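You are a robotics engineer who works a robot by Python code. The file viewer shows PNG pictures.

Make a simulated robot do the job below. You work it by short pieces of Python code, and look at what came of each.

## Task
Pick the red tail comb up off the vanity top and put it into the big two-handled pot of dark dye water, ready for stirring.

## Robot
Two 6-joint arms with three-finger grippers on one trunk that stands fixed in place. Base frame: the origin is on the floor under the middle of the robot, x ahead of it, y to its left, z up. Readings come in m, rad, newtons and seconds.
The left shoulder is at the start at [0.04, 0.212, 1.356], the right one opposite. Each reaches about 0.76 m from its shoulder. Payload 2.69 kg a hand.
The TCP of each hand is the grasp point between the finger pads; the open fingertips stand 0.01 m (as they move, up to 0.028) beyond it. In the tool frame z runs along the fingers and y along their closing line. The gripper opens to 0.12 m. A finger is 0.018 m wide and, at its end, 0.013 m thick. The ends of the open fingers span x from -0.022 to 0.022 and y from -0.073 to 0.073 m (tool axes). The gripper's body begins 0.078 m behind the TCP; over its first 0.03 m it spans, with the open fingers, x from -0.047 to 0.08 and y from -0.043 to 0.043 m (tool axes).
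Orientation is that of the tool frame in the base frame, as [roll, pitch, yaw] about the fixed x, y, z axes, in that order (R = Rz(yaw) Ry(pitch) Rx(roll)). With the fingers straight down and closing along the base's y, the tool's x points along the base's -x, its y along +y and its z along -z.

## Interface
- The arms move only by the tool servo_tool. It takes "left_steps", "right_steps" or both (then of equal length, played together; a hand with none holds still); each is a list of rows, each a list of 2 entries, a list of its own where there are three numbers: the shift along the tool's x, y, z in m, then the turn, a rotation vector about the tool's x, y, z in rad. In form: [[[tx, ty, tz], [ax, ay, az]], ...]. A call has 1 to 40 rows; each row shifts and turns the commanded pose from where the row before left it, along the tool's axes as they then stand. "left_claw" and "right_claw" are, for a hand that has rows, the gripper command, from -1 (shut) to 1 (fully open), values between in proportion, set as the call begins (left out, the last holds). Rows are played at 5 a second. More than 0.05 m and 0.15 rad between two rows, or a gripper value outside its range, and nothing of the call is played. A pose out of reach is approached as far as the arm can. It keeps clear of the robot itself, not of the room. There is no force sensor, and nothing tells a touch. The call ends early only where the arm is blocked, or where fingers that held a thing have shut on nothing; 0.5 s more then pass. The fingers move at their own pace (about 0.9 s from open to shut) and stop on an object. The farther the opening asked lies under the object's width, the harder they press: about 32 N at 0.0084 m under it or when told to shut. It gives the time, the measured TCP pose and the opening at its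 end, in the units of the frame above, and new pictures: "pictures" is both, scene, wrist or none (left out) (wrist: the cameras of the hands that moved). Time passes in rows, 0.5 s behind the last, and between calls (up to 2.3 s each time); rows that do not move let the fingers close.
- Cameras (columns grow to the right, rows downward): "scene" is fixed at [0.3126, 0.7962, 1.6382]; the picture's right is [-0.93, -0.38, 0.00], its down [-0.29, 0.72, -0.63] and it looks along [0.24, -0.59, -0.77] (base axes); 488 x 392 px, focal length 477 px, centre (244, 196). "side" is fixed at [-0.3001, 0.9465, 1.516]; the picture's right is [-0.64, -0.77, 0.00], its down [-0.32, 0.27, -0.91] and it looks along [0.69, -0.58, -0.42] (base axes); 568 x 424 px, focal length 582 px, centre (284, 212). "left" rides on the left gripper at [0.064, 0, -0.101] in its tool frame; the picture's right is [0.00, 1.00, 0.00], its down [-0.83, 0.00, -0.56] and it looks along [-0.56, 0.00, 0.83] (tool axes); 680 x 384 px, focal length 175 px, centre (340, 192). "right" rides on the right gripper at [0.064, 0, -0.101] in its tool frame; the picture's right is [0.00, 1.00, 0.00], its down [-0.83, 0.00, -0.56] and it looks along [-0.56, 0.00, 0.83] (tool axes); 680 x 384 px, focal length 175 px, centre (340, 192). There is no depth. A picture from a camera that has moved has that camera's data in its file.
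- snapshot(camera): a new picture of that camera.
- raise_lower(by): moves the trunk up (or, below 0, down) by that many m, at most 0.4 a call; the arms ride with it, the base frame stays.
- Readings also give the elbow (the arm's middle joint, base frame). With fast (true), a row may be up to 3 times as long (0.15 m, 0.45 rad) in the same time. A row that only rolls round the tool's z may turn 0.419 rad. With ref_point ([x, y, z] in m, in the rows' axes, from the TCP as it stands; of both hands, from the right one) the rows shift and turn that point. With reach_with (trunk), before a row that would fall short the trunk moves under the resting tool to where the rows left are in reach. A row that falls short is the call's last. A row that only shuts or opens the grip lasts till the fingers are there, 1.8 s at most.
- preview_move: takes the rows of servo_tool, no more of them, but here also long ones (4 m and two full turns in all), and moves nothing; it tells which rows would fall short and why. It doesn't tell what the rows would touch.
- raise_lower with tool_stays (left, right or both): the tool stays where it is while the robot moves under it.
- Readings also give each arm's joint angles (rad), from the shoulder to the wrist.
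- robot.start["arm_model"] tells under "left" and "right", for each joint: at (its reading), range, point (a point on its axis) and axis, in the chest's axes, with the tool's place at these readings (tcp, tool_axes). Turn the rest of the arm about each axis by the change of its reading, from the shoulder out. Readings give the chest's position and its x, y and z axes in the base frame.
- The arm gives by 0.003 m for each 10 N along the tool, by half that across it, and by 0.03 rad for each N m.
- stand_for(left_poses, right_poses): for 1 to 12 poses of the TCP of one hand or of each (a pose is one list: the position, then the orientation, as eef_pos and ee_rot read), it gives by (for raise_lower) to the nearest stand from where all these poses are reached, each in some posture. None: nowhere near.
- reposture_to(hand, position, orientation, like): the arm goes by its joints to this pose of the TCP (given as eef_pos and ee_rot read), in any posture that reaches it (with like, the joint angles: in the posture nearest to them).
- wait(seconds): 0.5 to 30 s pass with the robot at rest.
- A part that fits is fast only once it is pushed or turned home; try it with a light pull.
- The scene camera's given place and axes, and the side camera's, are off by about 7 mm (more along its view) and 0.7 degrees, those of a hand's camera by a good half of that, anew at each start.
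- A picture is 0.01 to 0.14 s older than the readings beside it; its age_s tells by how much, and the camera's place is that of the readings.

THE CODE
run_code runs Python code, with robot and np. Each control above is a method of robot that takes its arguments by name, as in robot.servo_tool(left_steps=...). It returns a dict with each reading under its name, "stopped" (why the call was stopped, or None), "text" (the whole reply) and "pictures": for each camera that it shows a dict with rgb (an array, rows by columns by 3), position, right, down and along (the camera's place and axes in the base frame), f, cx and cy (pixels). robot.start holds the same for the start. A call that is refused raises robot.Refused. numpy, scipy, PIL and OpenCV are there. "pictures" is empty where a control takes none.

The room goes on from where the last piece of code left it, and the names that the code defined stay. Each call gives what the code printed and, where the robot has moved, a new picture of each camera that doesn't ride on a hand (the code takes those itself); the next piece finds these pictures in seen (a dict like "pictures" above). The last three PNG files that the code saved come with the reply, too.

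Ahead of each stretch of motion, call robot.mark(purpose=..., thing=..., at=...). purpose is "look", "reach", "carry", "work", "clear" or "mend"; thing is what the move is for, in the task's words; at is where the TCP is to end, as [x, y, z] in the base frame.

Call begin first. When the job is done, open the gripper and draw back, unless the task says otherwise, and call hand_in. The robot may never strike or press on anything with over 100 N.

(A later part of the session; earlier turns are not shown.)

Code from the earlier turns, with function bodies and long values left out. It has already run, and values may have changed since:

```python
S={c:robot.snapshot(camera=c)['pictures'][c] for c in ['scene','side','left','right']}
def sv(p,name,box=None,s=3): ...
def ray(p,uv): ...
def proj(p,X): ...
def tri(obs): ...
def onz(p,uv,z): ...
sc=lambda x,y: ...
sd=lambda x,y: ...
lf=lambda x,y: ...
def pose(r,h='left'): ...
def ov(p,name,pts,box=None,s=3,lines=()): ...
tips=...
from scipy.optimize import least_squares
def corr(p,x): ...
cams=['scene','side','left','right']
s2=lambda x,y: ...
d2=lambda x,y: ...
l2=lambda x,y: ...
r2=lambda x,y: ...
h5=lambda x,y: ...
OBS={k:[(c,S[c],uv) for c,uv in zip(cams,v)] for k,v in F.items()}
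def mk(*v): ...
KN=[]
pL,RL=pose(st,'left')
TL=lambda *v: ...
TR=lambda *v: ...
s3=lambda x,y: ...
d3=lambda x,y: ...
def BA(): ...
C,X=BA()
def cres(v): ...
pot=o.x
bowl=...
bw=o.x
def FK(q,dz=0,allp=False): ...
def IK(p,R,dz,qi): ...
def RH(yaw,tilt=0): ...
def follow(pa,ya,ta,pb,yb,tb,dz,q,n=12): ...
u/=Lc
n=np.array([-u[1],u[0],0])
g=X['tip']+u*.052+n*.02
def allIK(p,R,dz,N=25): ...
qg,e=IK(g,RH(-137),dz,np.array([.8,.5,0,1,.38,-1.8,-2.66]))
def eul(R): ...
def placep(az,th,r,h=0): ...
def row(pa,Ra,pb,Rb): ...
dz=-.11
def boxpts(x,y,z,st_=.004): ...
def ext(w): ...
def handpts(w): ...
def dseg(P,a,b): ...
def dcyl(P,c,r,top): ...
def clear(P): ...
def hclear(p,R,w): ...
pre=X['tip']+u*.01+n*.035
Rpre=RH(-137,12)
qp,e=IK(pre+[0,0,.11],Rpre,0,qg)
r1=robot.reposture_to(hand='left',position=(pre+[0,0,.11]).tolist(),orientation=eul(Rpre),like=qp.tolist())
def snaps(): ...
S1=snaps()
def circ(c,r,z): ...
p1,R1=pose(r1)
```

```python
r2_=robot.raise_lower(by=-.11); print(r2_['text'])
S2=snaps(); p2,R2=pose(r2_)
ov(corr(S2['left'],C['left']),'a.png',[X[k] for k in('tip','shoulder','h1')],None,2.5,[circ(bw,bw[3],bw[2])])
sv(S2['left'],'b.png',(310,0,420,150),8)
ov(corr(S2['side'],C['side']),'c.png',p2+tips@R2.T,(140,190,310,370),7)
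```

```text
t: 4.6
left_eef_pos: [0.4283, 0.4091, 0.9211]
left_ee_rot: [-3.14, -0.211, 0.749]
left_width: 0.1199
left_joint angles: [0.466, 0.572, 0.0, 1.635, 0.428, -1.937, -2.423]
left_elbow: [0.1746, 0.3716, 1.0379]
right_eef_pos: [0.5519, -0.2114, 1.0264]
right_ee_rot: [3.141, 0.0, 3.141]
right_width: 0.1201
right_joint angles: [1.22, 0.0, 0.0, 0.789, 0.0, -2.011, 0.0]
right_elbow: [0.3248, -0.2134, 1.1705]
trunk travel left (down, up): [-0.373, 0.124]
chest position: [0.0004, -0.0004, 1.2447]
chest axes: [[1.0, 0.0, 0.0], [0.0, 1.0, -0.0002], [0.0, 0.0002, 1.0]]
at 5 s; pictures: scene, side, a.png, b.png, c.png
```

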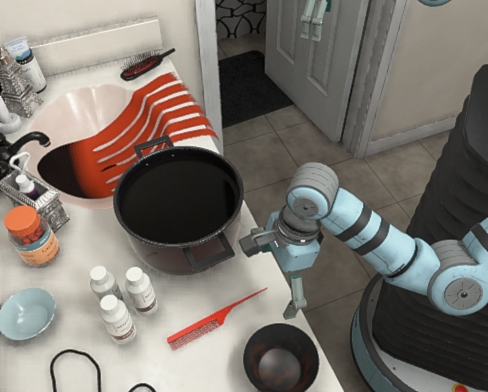

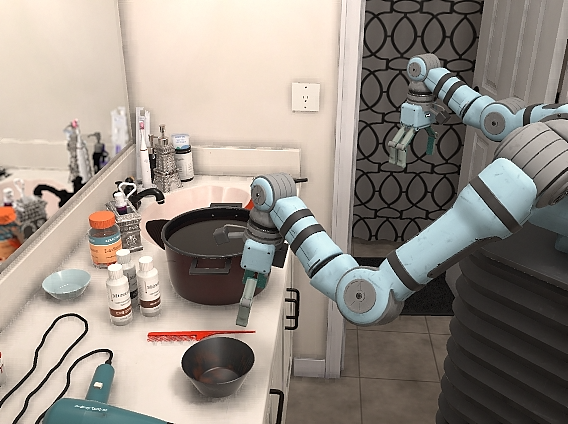

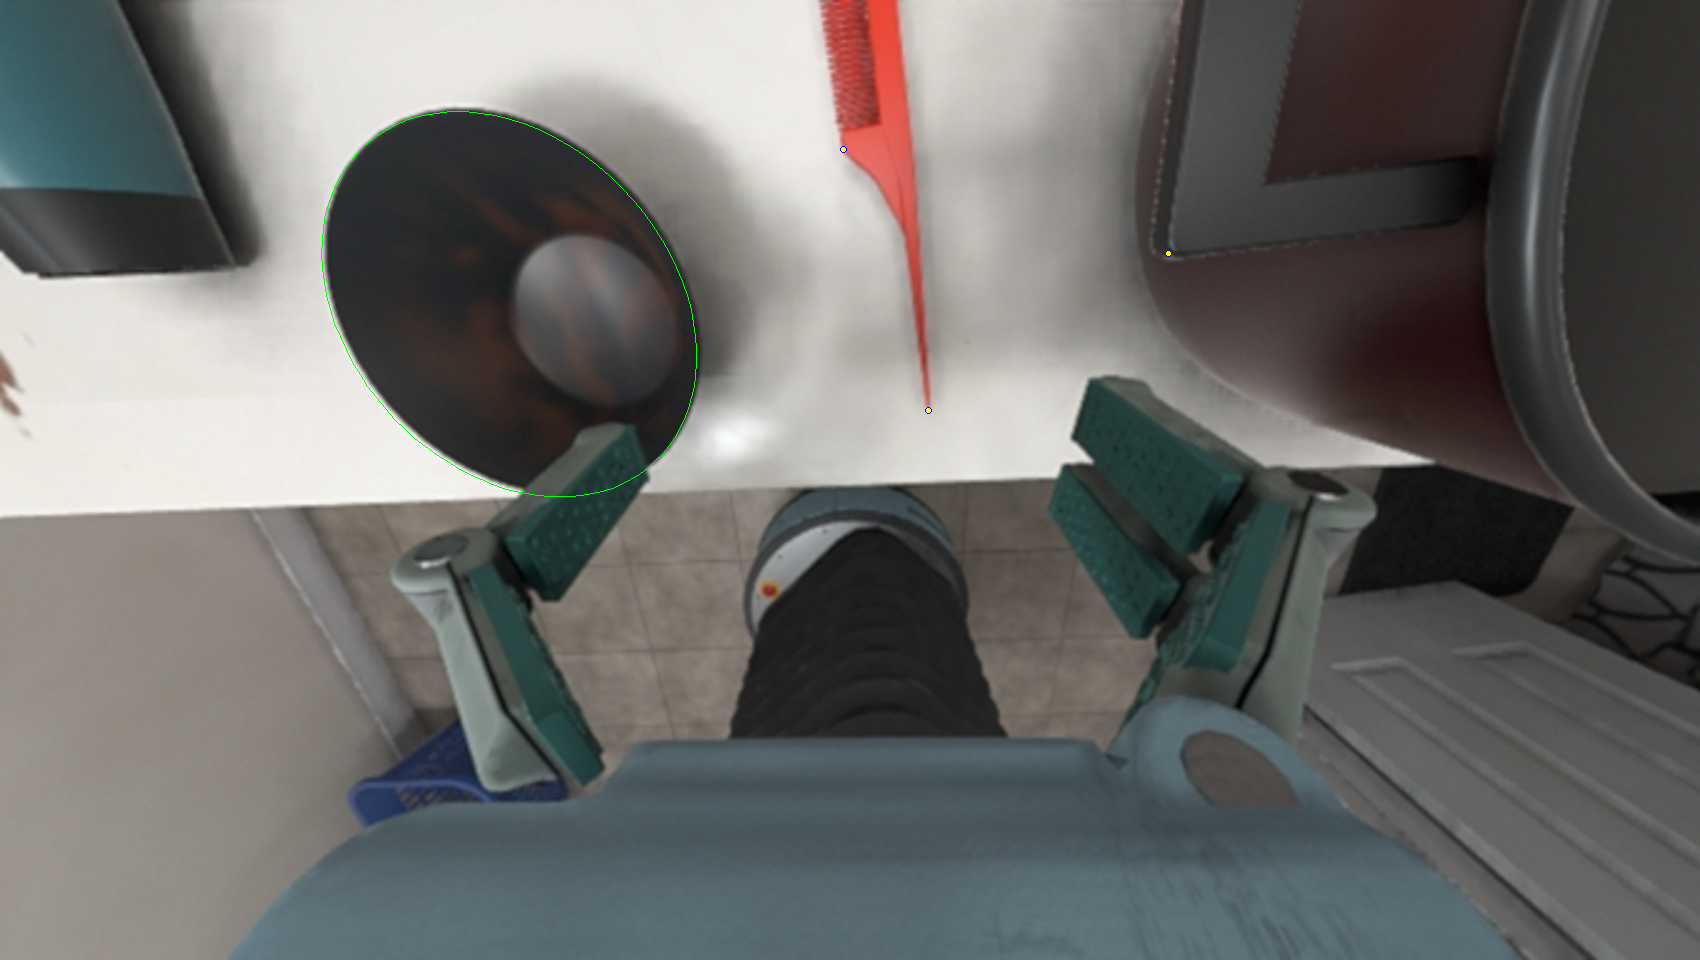

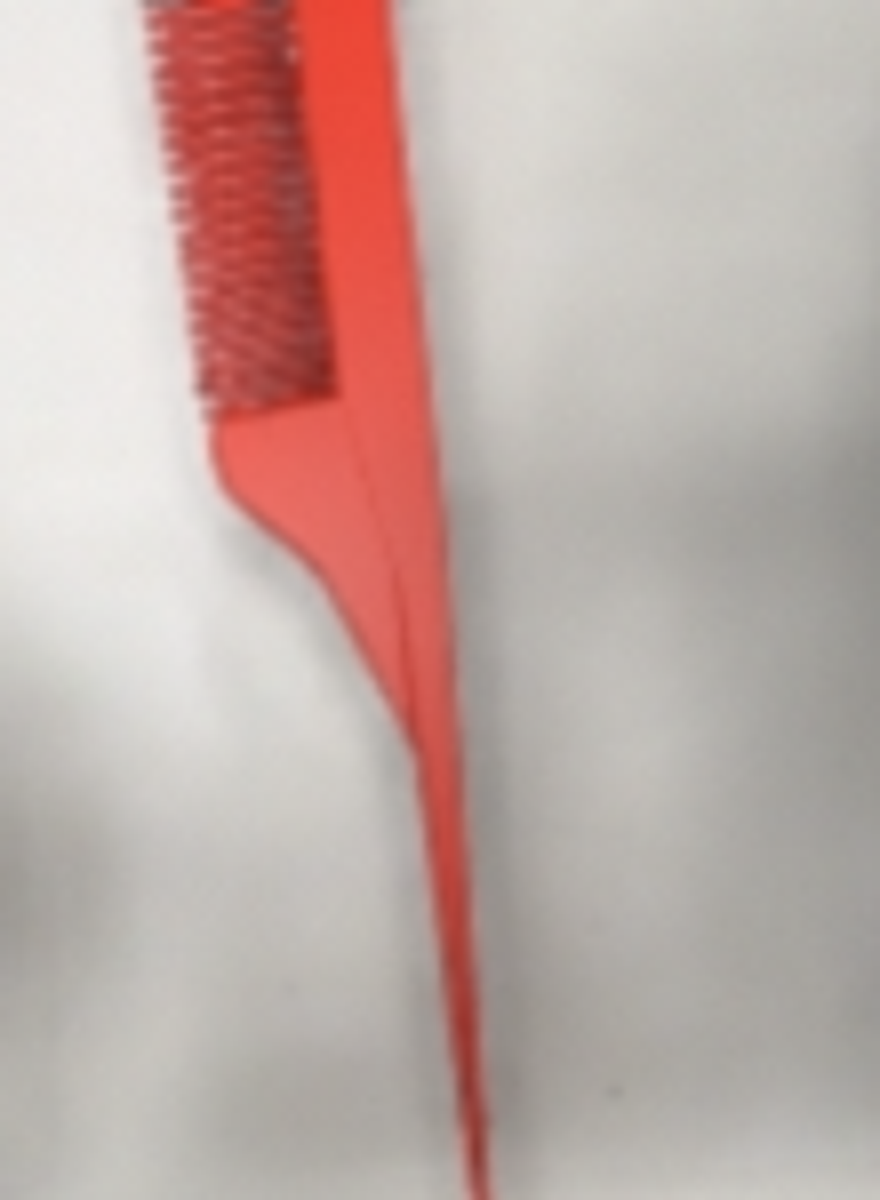

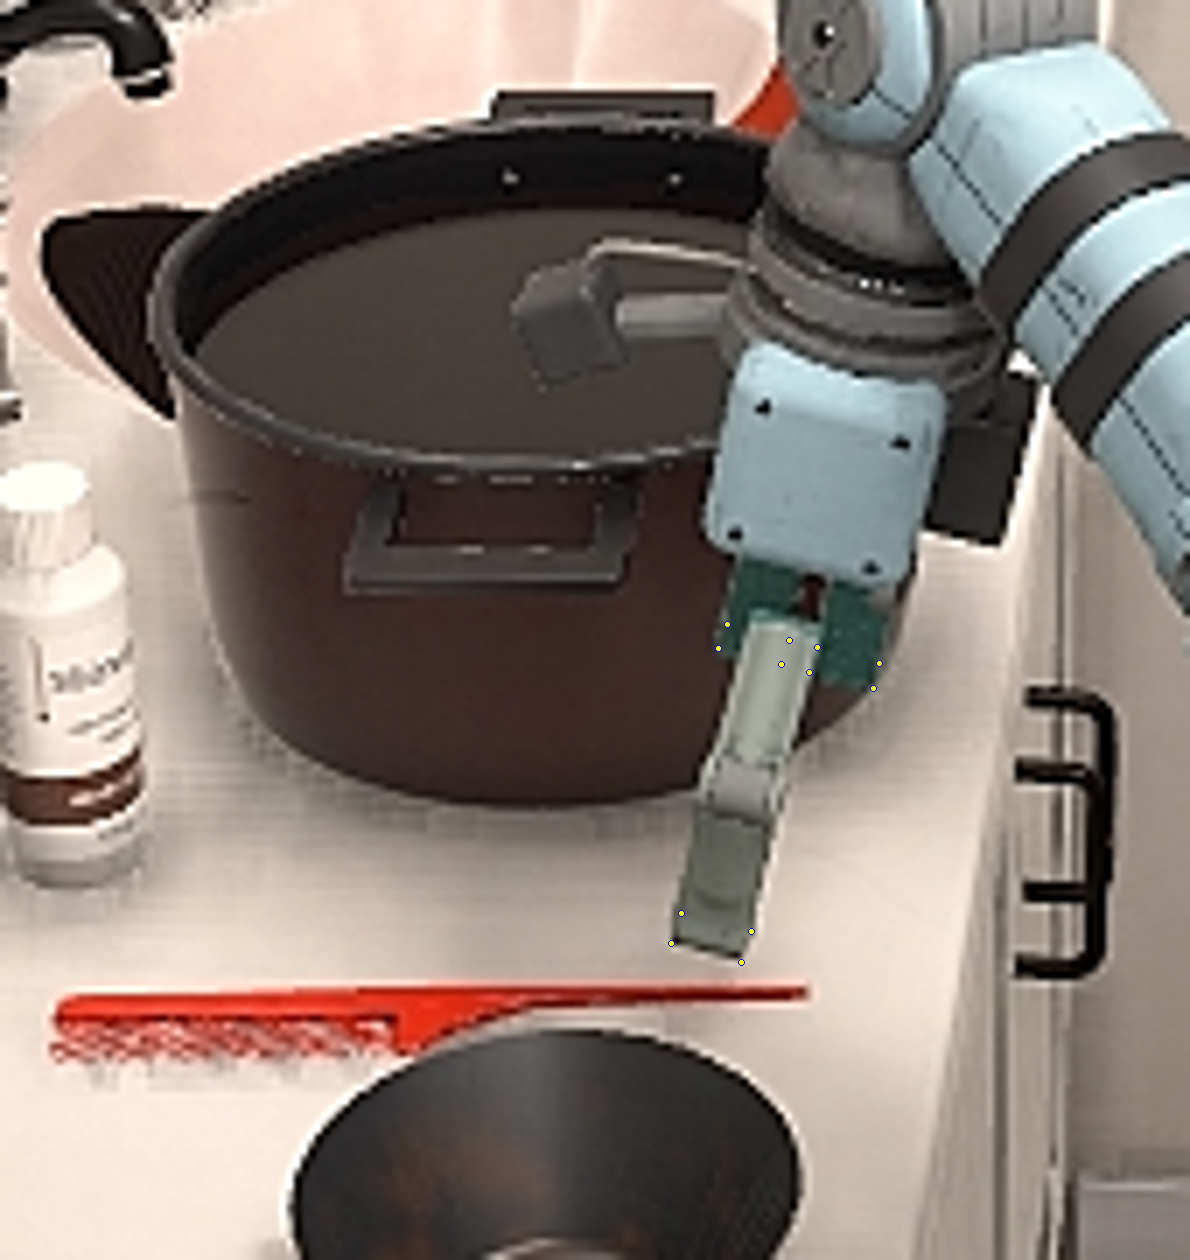

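```python
a1=lambda x,y:(200+x/3.5,y/3.5); a2=lambda x,y:(x/2.5,y/2.5); b2=lambda x,y:(310+x/8,y/8); c2=lambda x,y:(140+x/7,190+y/7)
OBS['speck']=mk(sc(945,113),sd(1065,163))+[('left',S1['left'],a1(599,459)),('left',S2['left'],b2(615,1091))]
OBS['tip']+=[('left',S1['left'],a1(565,523)),('left',S2['left'],a2(928,410))]
OBS['shoulder']+=[('left',S1['left'],a1(485,288)),('left',S2['left'],b2(218,485))]
OBS['h1']+=[('left',S1['left'],a1(691,390)),('left',S2['left'],a2(1169,256))]
OBS['notch']=mk(sc(614,438),sd(612,247))+[('left',S1['left'],a1(516,267)),('left',S2['left'],b2(340,398))]
OBS['hin']=mk(s2(1003,1003),d2(673,707),l2(857,236))+[('left',S1['left'],a1(742,350)),('left',S2['left'],a2(1266,184))]
for uv,t in [((671,939),(.009,-.072,.01)),((742,958),(-.009,-.072,.01)),((874,688),(-.022,.06,.01))]: KN.append(('side',S['side'],c2(*uv),p2+R2@t,1.))
C,X=BA(); K={c:corr(S[c],C[c]) for c in cams}
k2=corr(S2['left'],C['left'])
u=(X['spine_end']-X['tip'])*[1,1,0]; Lc=np.linalg.norm(u); u/=Lc; n=np.array([-u[1],u[0],0]); print(Lc,np.degrees(np.arctan2(u[1],u[0])))
cc=lambda P:np.array([(P-X['tip'])@u,(P-X['tip'])@n,P[2]])
for a in [(145,10),(392,10),(212,430),(218,485),(320,585),(416,765),(463,760),(442,960),(478,958),(468,1190),(494,1190)]: print(a,cc(onz(k2,b2(*a),X['tip'][2])))
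for k in('h1','h2'):print(k,cc(X[k]))
print(cc(bw[:3]))
```

```text
cost 25.729711230122255 208
scene [-0.003  -0.0016  0.0022 -0.0061 -0.011   0.0003]
side [-0.0018  0.0024  0.0018  0.0015  0.0071 -0.0058]
left [-0.0013  0.0003  0.0035  0.0026  0.0011  0.0028]
right [-0.0034  0.0019  0.006  -0.0002 -0.0012 -0.0035]
tip [0.4489 0.3797 0.8208] [0.0005 0.0006 0.0013]
spine_end [0.5784 0.5427 0.8227] [0.0013 0.001  0.002 ]
teeth_end [0.5578 0.5571 0.8201] [0.0013 0.001  0.002 ]
shoulder [0.498  0.4795 0.8196] [0.0006 0.0006 0.0015]
cap1 [0.6434 0.5015 0.9416] [0.0015 0.0011 0.0018]
cap2 [0.6541 0.5623 0.9416] [0.0015 0.0011 0.0018]
cap3 [0.7003 0.5224 0.9405] [0.0017 0.0012 0.0019]
orange [0.897  0.479  0.9372] [0.0016 0.0014 0.0017]
h1 [0.5052 0.3999 0.9356] [0.0007 0.0006 0.0013]
h2 [0.5567 0.4556 0.9336] [0.0012 0.001  0.0017]
h3 [0.7501 0.1871 0.9389] [0.0025 0.0021 0.0025]
h4 [0.8016 0.2422 0.9375] [0.0027 0.002  0.0025]
riv1 [0.7202 0.2254 0.9276] [0.0023 0.0019 0.0024]
riv2 [0.7554 0.2686 0.9284] [0.0023 0.0018 0.0024]
brush [ 0.9747 -0.2364  0.8242] [0.0034 0.0023 0.003 ]
speck [0.4828 0.3894 0.8193] [0.0006 0.0007 0.0018]
notch [0.5136 0.4744 0.8216] [0.0006 0.0006 0.0015]
hin [0.5223 0.3979 0.9372] [0.0007 0.0006 0.0011]
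0.20811725452659502 51.53843153131991
(145, 10) [0.1532 0.0246 0.8208]
(392, 10) [ 0.1488 -0.0027  0.8208]
(212, 430) [0.1141 0.0235 0.8208]
(218, 485) [0.1085 0.0237 0.8208]
(320, 585) [0.0961 0.0127 0.8208]
(416, 765) [0.0743 0.003  0.8208]
(463, 760) [ 0.0739 -0.0031  0.8208]
(442, 960) [0.0502 0.0021 0.8208]
(478, 958) [ 0.0497 -0.0028  0.8208]
(468, 1190) [0.0188 0.0017 0.8208]
(494, 1190) [ 0.0182 -0.0021  0.8208]
h1 [ 0.0508 -0.0315  0.9356]
h2 [ 0.1264 -0.0372  0.9336]
[0.061  0.1432 0.871 ]
at 5 s; pictures: none, as the robot has not moved
```

```python
ZT=.8185
g=X['tip']+u*.053+n*.0205; g[2]=ZT+.028
hov=g+[0,0,.011]
ease=lambda s:s*s*(3-2*s)
def rows_of(path,p,R):
    out=[]
    for a,B in path: out.append(row(p,R,a,B)); p,R=a,B
    return out
path=[]
for s in np.linspace(0,1,10)[1:]:
    e=ease(s); P=pre+(hov-pre)*[e**1.5,e**1.5,e]; path.append((P,RH(-137,12*(1-e))))
    print(round(s,2),hclear(*path[-1],.12),hclear(*path[-1],.05))
rows=rows_of(path,pre,Rpre); print(robot.preview_move(left_steps=rows)['text'])
```

```text
0.11 {'pot': 0.037, 'handle': 0.031, 'bowl': 0.035, 'bottles': 0.158, 'water': 0.054} {'pot': 0.066, 'handle': 0.03, 'bowl': 0.029, 'bottles': 0.158, 'water': 0.078}
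0.22 {'pot': 0.036, 'handle': 0.03, 'bowl': 0.03, 'bottles': 0.151, 'water': 0.052} {'pot': 0.065, 'handle': 0.029, 'bowl': 0.024, 'bottles': 0.151, 'water': 0.076}
0.33 {'pot': 0.033, 'handle': 0.024, 'bowl': 0.022, 'bottles': 0.141, 'water': 0.047} {'pot': 0.063, 'handle': 0.026, 'bowl': 0.02, 'bottles': 0.141, 'water': 0.073}
0.44 {'pot': 0.028, 'handle': 0.018, 'bowl': 0.012, 'bottles': 0.128, 'water': 0.039} {'pot': 0.059, 'handle': 0.022, 'bowl': 0.019, 'bottles': 0.128, 'water': 0.069}
0.56 {'pot': 0.023, 'handle': 0.01, 'bowl': 0.002, 'bottles': 0.113, 'water': 0.033} {'pot': 0.055, 'handle': 0.017, 'bowl': 0.019, 'bottles': 0.113, 'water': 0.065}
0.67 {'pot': 0.018, 'handle': 0.003, 'bowl': 0.0, 'bottles': 0.099, 'water': 0.028} {'pot': 0.05, 'handle': 0.012, 'bowl': 0.017, 'bottles': 0.099, 'water': 0.06}
0.78 {'pot': 0.013, 'handle': 0.001, 'bowl': 0.0, 'bottles': 0.088, 'water': 0.023} {'pot': 0.047, 'handle': 0.011, 'bowl': 0.013, 'bottles': 0.088, 'water': 0.057}
0.89 {'pot': 0.01, 'handle': 0.004, 'bowl': 0.0, 'bottles': 0.08, 'water': 0.02} {'pot': 0.044, 'handle': 0.008, 'bowl': 0.013, 'bottles': 0.08, 'water': 0.054}
1.0 {'pot': 0.009, 'handle': 0.004, 'bowl': 0.0, 'bottles': 0.078, 'water': 0.019} {'pot': 0.043, 'handle': 0.007, 'bowl': 0.013, 'bottles': 0.078, 'water': 0.053}
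every row is in reach
at 5 s; pictures: scene, side
```

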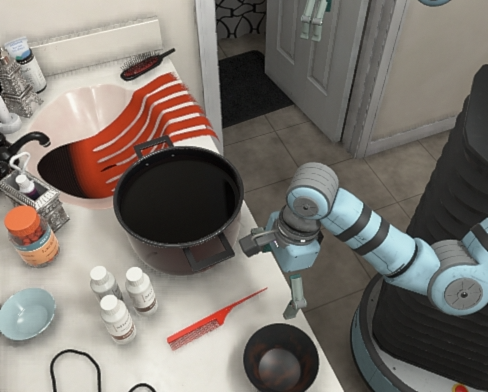

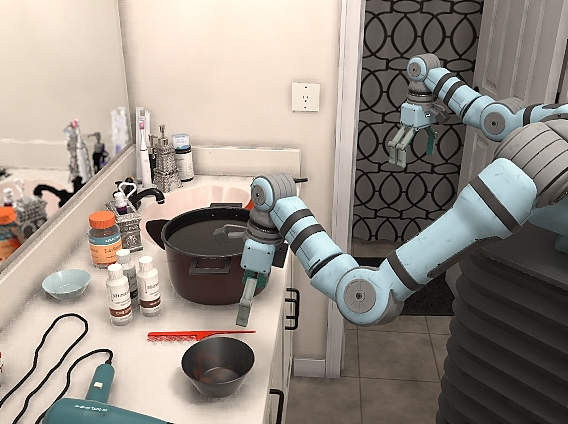

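```python
path=[]
for s in np.linspace(0,1,11)[1:]:
    e=ease(s); path.append((pre+(hov-pre)*[e**1.5,e**1.5,e],RH(-137,12*(1-e))))
claw=lambda w:w/.06-1
robot.mark(purpose='reach',thing='red tail comb',at=g.tolist())
r3=robot.servo_tool(left_steps=rows_of(path,pre,Rpre),left_claw=claw(.051)); print(r3['text']); print(hov,eul(RH(-137)))
S3=snaps(); p3,R3=pose(r3); w=r3['left_width']
def tipsw(w,e=None):
    e=ext(w) if e is None else e
    return np.array([[x,y,e] for x in(-.022,-.004,.004,.022) for y in (w/2,)]+[[x,y,e] for x in(-.009,.009) for y in (-w/2,-w/2-.012)])
k3=corr(S3['left'],C['left'])
ov(k3,'a.png',[X[k] for k in('tip','shoulder','h1','speck','notch')],None,2.5,[circ(bw,bw[3],bw[2])])
ov(k3,'b.png',list(p3+tipsw(w)@R3.T)+[X[k] for k in('tip','shoulder','notch')],(260,30,450,230),7)
ov(corr(S3['side'],C['side']),'c.png',p3+tipsw(w)@R3.T,(140,190,310,370),7)
```

```text
t: 7.1
left_eef_pos: [0.4663, 0.4338, 0.8566]
left_ee_rot: [3.141, 0.005, 0.747]
left_width: 0.051
left_joint angles: [0.778, 0.487, 0.0, 0.831, 0.342, -1.67, -2.714]
left_elbow: [0.2443, 0.3473, 1.0835]
right_eef_pos: [0.5527, -0.212, 1.0255]
right_ee_rot: [3.141, -0.002, 3.141]
right_width: 0.1201
right_joint angles: [1.216, 0.0, 0.0, 0.792, 0.0, -2.011, 0.0]
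right_elbow: [0.3262, -0.2141, 1.1676]
left joints allow a turn about the tool's z of: [0.175, -5.585]
trunk travel left (down, up): [-0.373, 0.124]
chest position: [0.0005, -0.0004, 1.2448]
chest axes: [[1.0, 0.0, -0.0002], [0.0, 1.0, -0.0002], [0.0002, 0.0002, 1.0]]
[0.4658 0.434  0.8575] [3.141592653589793, 0.0, 0.7504915783575616]
at 7 s; pictures: scene, side, a.png, b.png, c.png
```

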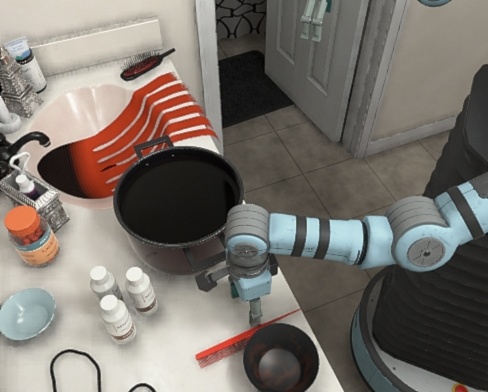

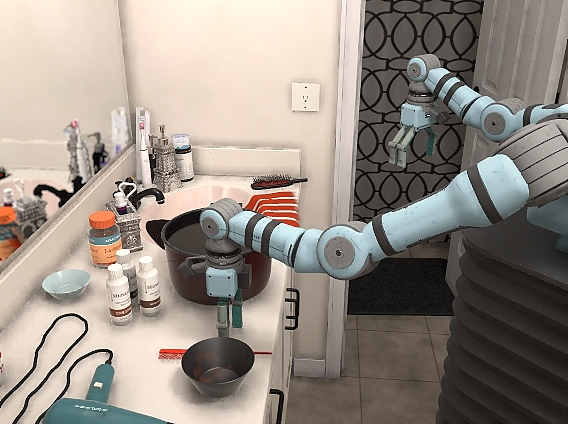

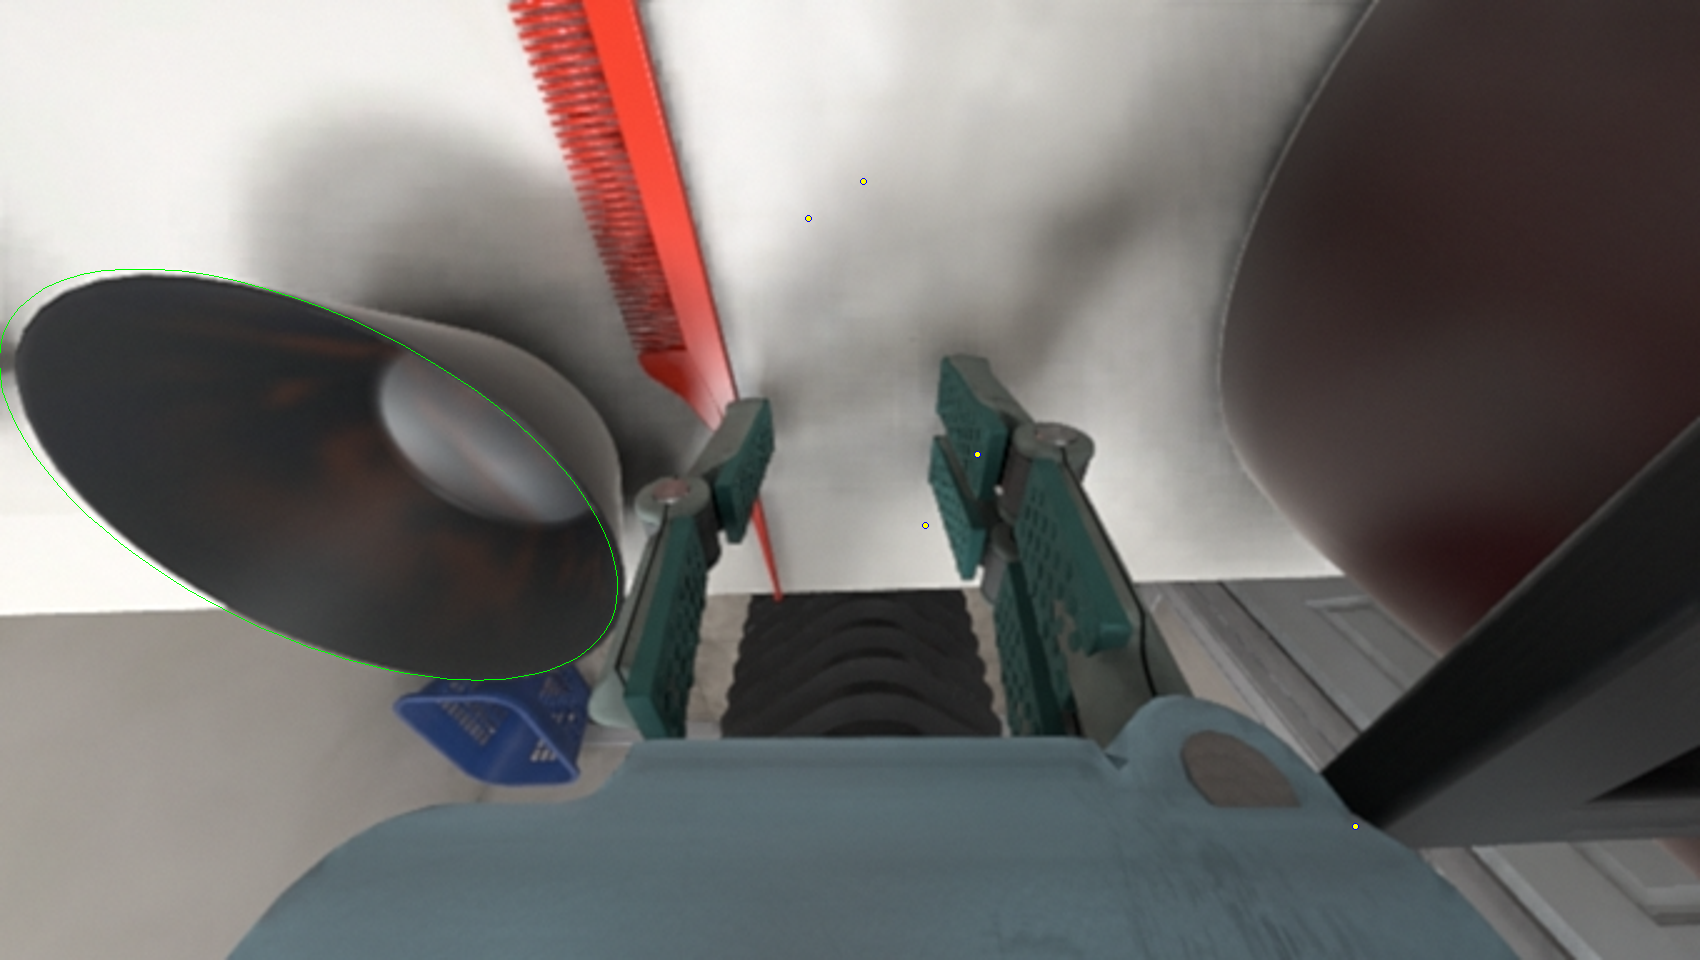

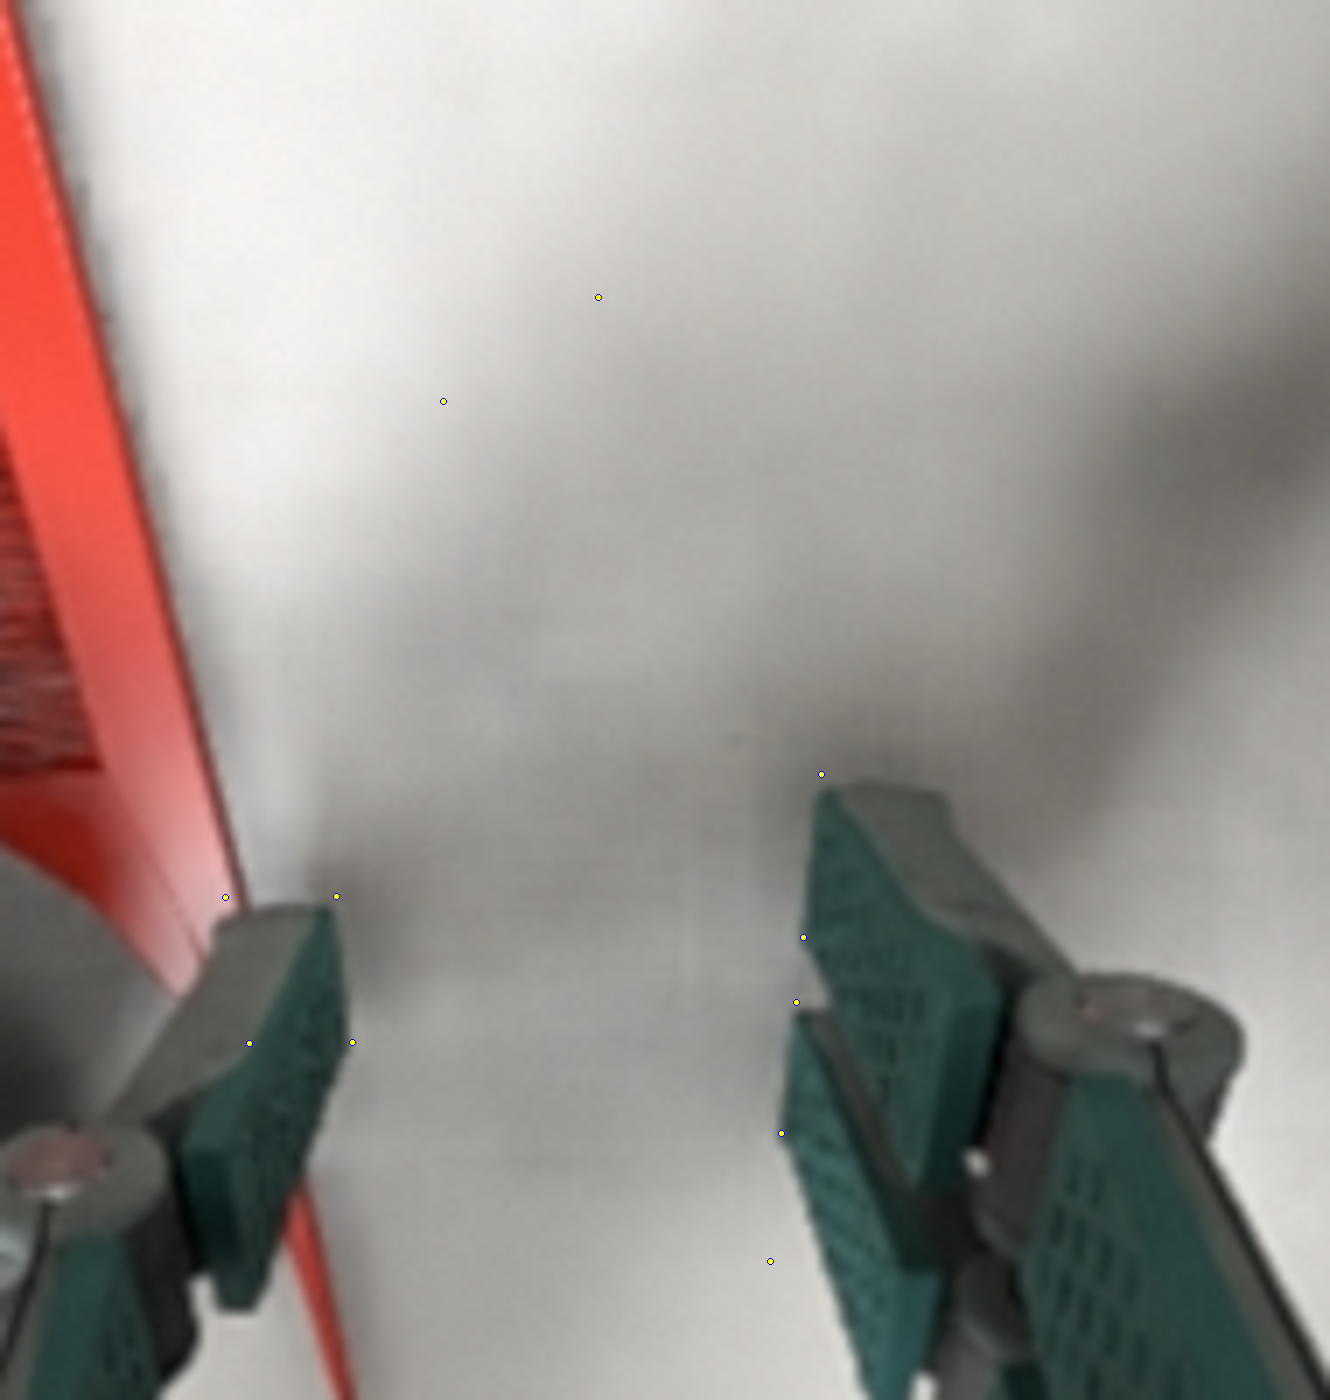

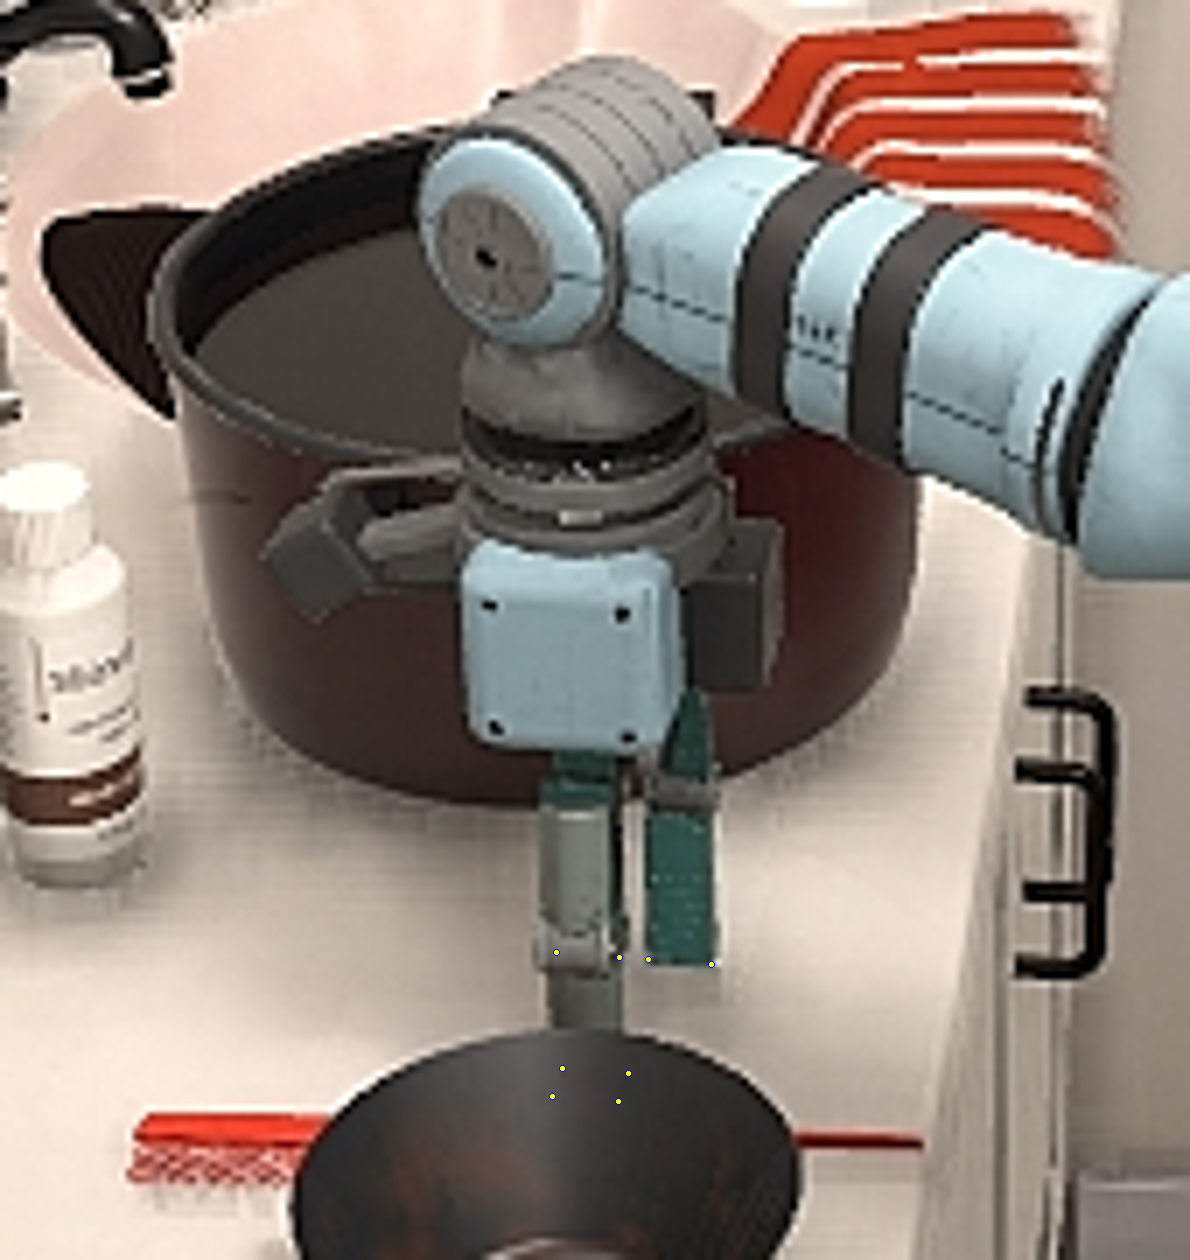

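```python
S3=snaps(); k3=corr(S3['left'],C['left'])
sv(S3['scene'],'a.png',(185,285,325,385),10); sv(S3['side'],'b.png',(145,320,285,380),10); sv(S3['left'],'c.png',(190,0,350,260),5)
```

```text
at 7 s; pictures: a.png, b.png, c.png
```

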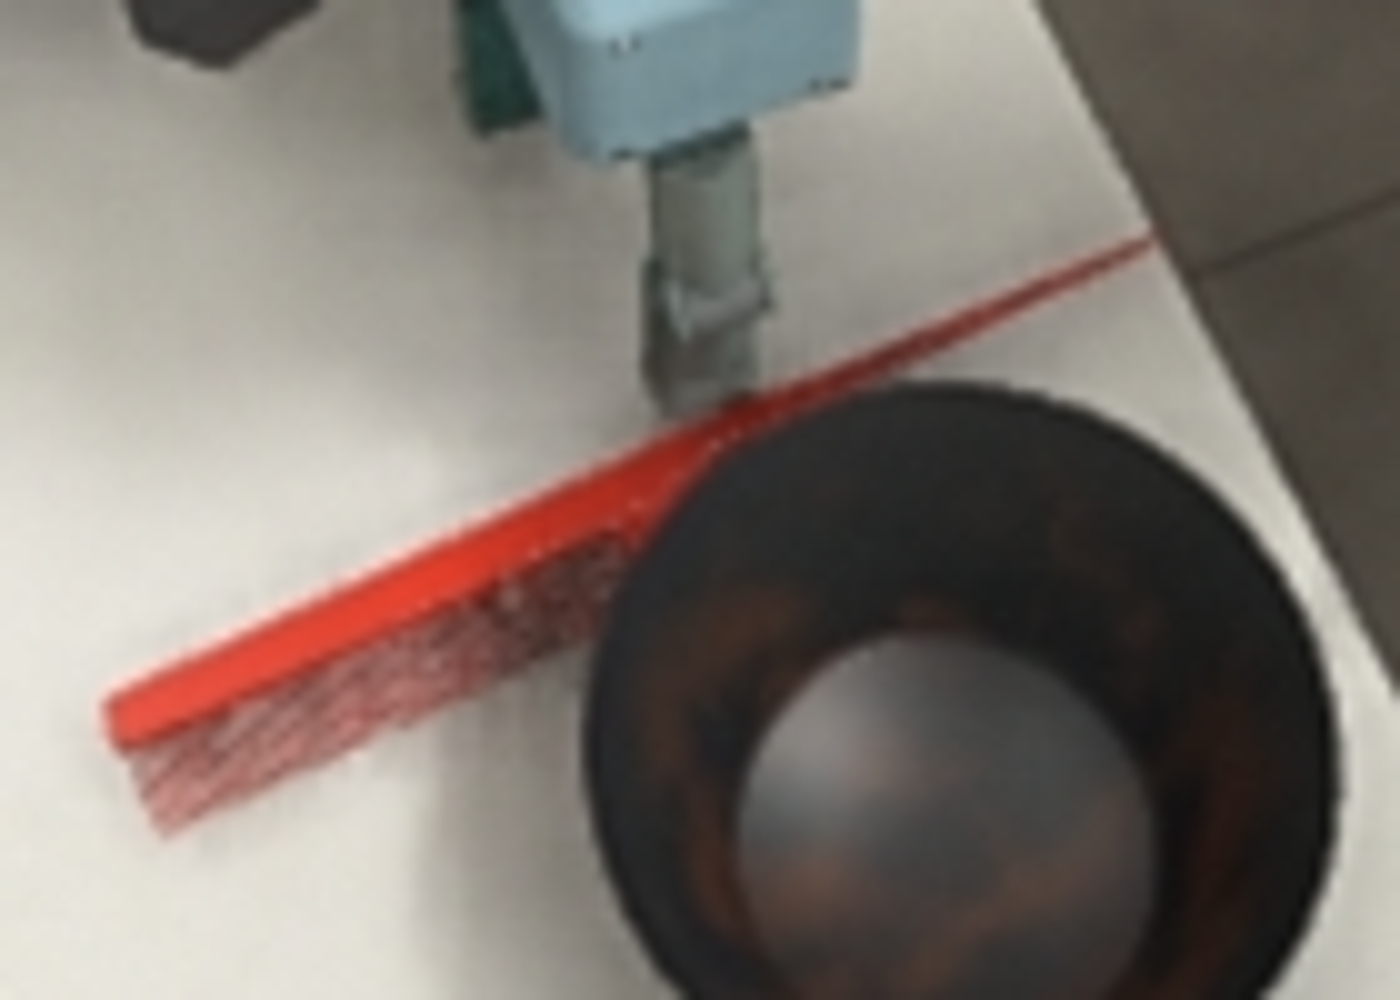

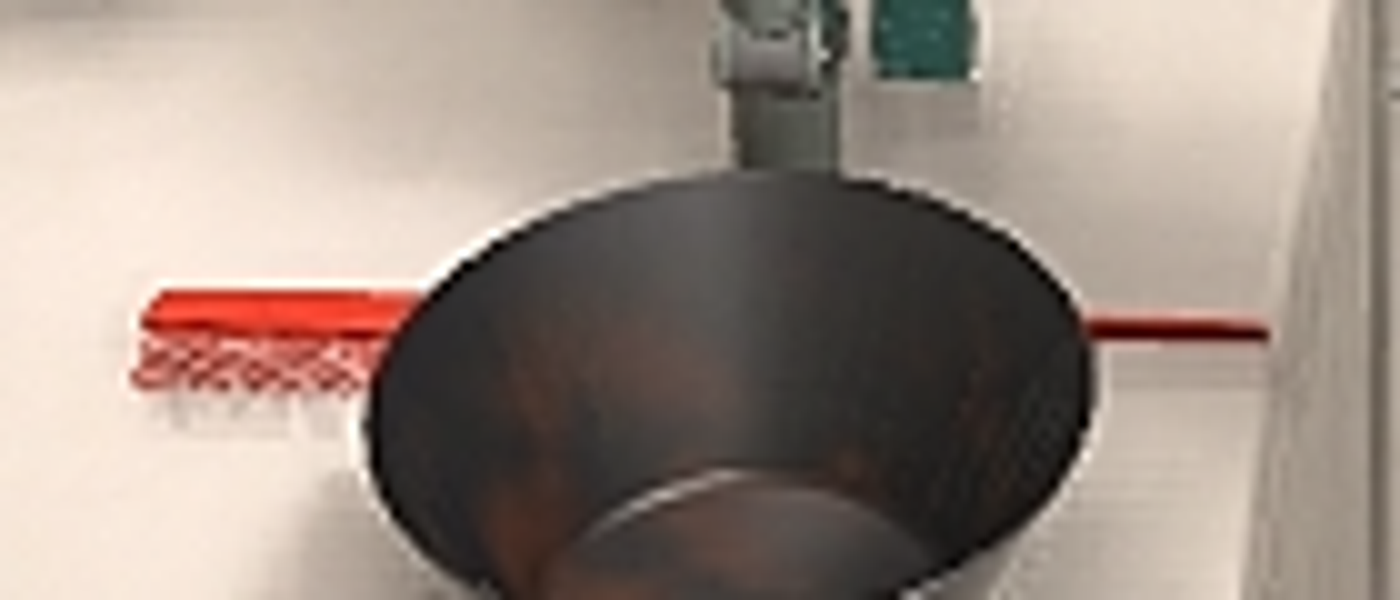

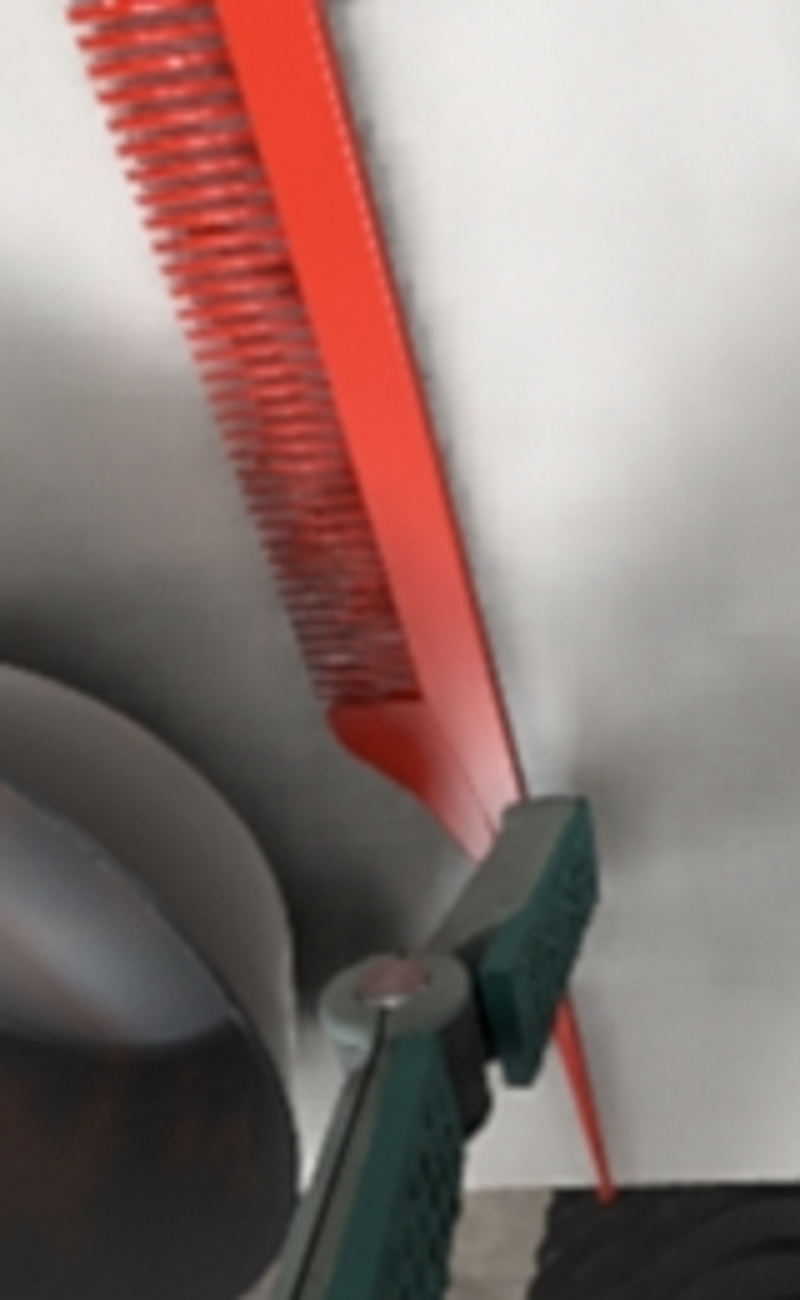

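```python
sc3=lambda x,y:(185+x/10,285+y/10); sd3=lambda x,y:(145+x/10,320+y/10); lf3=lambda x,y:(190+x/5,y/5)
tipN,e_=tri([(K['scene'],sc3(1158,238)),(K['side'],sd3(1272,334)),(k3,lf3(609,1203))]);print(tipN,e_)
spN,e_=tri([(K['scene'],sc3(100,703)),(K['side'],sd3(152,292))]);print(spN,e_)
print(tri([(K['scene'],sc3(163,838)),(K['side'],sd3(130,390))]))
for a in [(328,5),(418,360),(527,795),(421,692),(330,728),(609,1203)]: P=onz(k3,lf3(*a),.821); print(a,P,cc(P))
a_,b_=onz(k3,lf3(328,5),.821),onz(k3,lf3(527,795),.821); print(np.degrees(np.arctan2(*(a_-b_)[[1,0]])),np.degrees(np.arctan2(*(spN-tipN)[[1,0]])))
# bowl refit with near views
bowl2=[(K[c],uv) for c in bowl for uv in bowl[c]]+[(k2,a2(*a)) for a in[(322,255),(460,107),(699,360),(555,497),(620,185),(385,405)]]+[(k3,a2(*a)) for a in[(620,585),(480,680),(15,362),(150,273),(260,622),(540,445)]]
o=least_squares(lambda v:np.array([np.linalg.norm(onz(k,uv,v[2])[:2]-v[:2])-v[3] for k,uv in bowl2]),bw);bw=o.x;print('bowl',o.x,o.fun)
```

```text
[0.3768 0.3966 0.8216] [array([ 0.2, -0.2]), array([ 0.1, -0.3]), array([-0.4, -0.8])]
[0.5187 0.5504 0.8221] [array([-0.2,  0.2]), array([ 0.3, -0.1])]
(array([0.499 , 0.5663, 0.8197]), [array([-0.2,  0.2]), array([ 0.2, -0.1])])
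(328, 5) [0.5042 0.5305 0.821 ] [0.1524 0.0505 0.821 ]
(418, 360) [0.4835 0.5075 0.821 ] [0.1216 0.0524 0.821 ]
(527, 795) [0.4444 0.4644 0.821 ] [0.0635 0.0562 0.821 ]
(421, 692) [0.4474 0.4857 0.821 ] [0.0821 0.0671 0.821 ]
(330, 728) [0.4331 0.4932 0.821 ] [0.079 0.083 0.821]
(609, 1203) [0.3755 0.3952 0.821 ] [-0.0336  0.0671  0.821 ]
47.85784292339657 47.29622073007944
bowl [0.3746 0.5163 0.8705 0.0612] [ 0.0004 -0.0006 -0.0001 -0.0003  0.0008  0.001   0.0003  0.0014 -0.0001
 -0.0005 -0.0009  0.0006 -0.0019  0.0017  0.0019 -0.0003 -0.     -0.0001
  0.0004  0.0002  0.0004 -0.0014 -0.0006 -0.0016 -0.0006]
at 7 s; pictures: none, as the robot has not moved
```

```python
sv(S3['left'],'a.png',(220,130,480,310),6)
def ontool(k,p,R,uv,ax,val):
    o,d=ray(k,uv); o=R.T@(o-p); d=R.T@d; return o+d*(val-o[ax])/d[ax]
for nm,a,x in [('kn c',(672,490),.011),('kn out',(636,500),.010),('kn in',(710,495),.010),('kn lo',(672,476),.010),('link',(590,712),.009),('tipout',(729,404),.009),('tipin',(768,398),.009),('padtop',(733,487),.009),('R kn c',(1053,434),.024),('R out',(1095,445),.023)]:
    print(nm,ontool(k3,p3,R3,a2(*a),0,x))
for nm,a,x in [('kn c',(441,549),.011),('kn out',(391,575),.010),('R kn c',(1318,485),.024),('R out',(1376,510),.023),('tipin',(633,426),.009)]:
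    print('open',nm,ontool(k2,p2,R2,a2(*a),0,x))
```

```text
kn c [ 0.011  -0.0368 -0.0254]
kn out [ 0.01   -0.0435 -0.0274]
kn in [ 0.01   -0.0293 -0.0258]
kn lo [ 0.01   -0.0393 -0.0188]
link [ 0.009  -0.0323 -0.0688]
tipout [ 0.009  -0.0365  0.0211]
tipin [ 0.009  -0.0258  0.0254]
padtop [ 0.009  -0.0258 -0.0216]
R kn c [ 0.024   0.0352 -0.0271]
R out [ 0.023   0.0419 -0.0294]
open kn c [ 0.011  -0.0737 -0.0392]
open kn out [ 0.01   -0.0786 -0.0444]
open R kn c [ 0.024   0.0712 -0.0402]
open R out [ 0.023   0.0758 -0.0453]
open tipin [ 0.009  -0.0619  0.0127]
at 7 s; pictures: a.png
```

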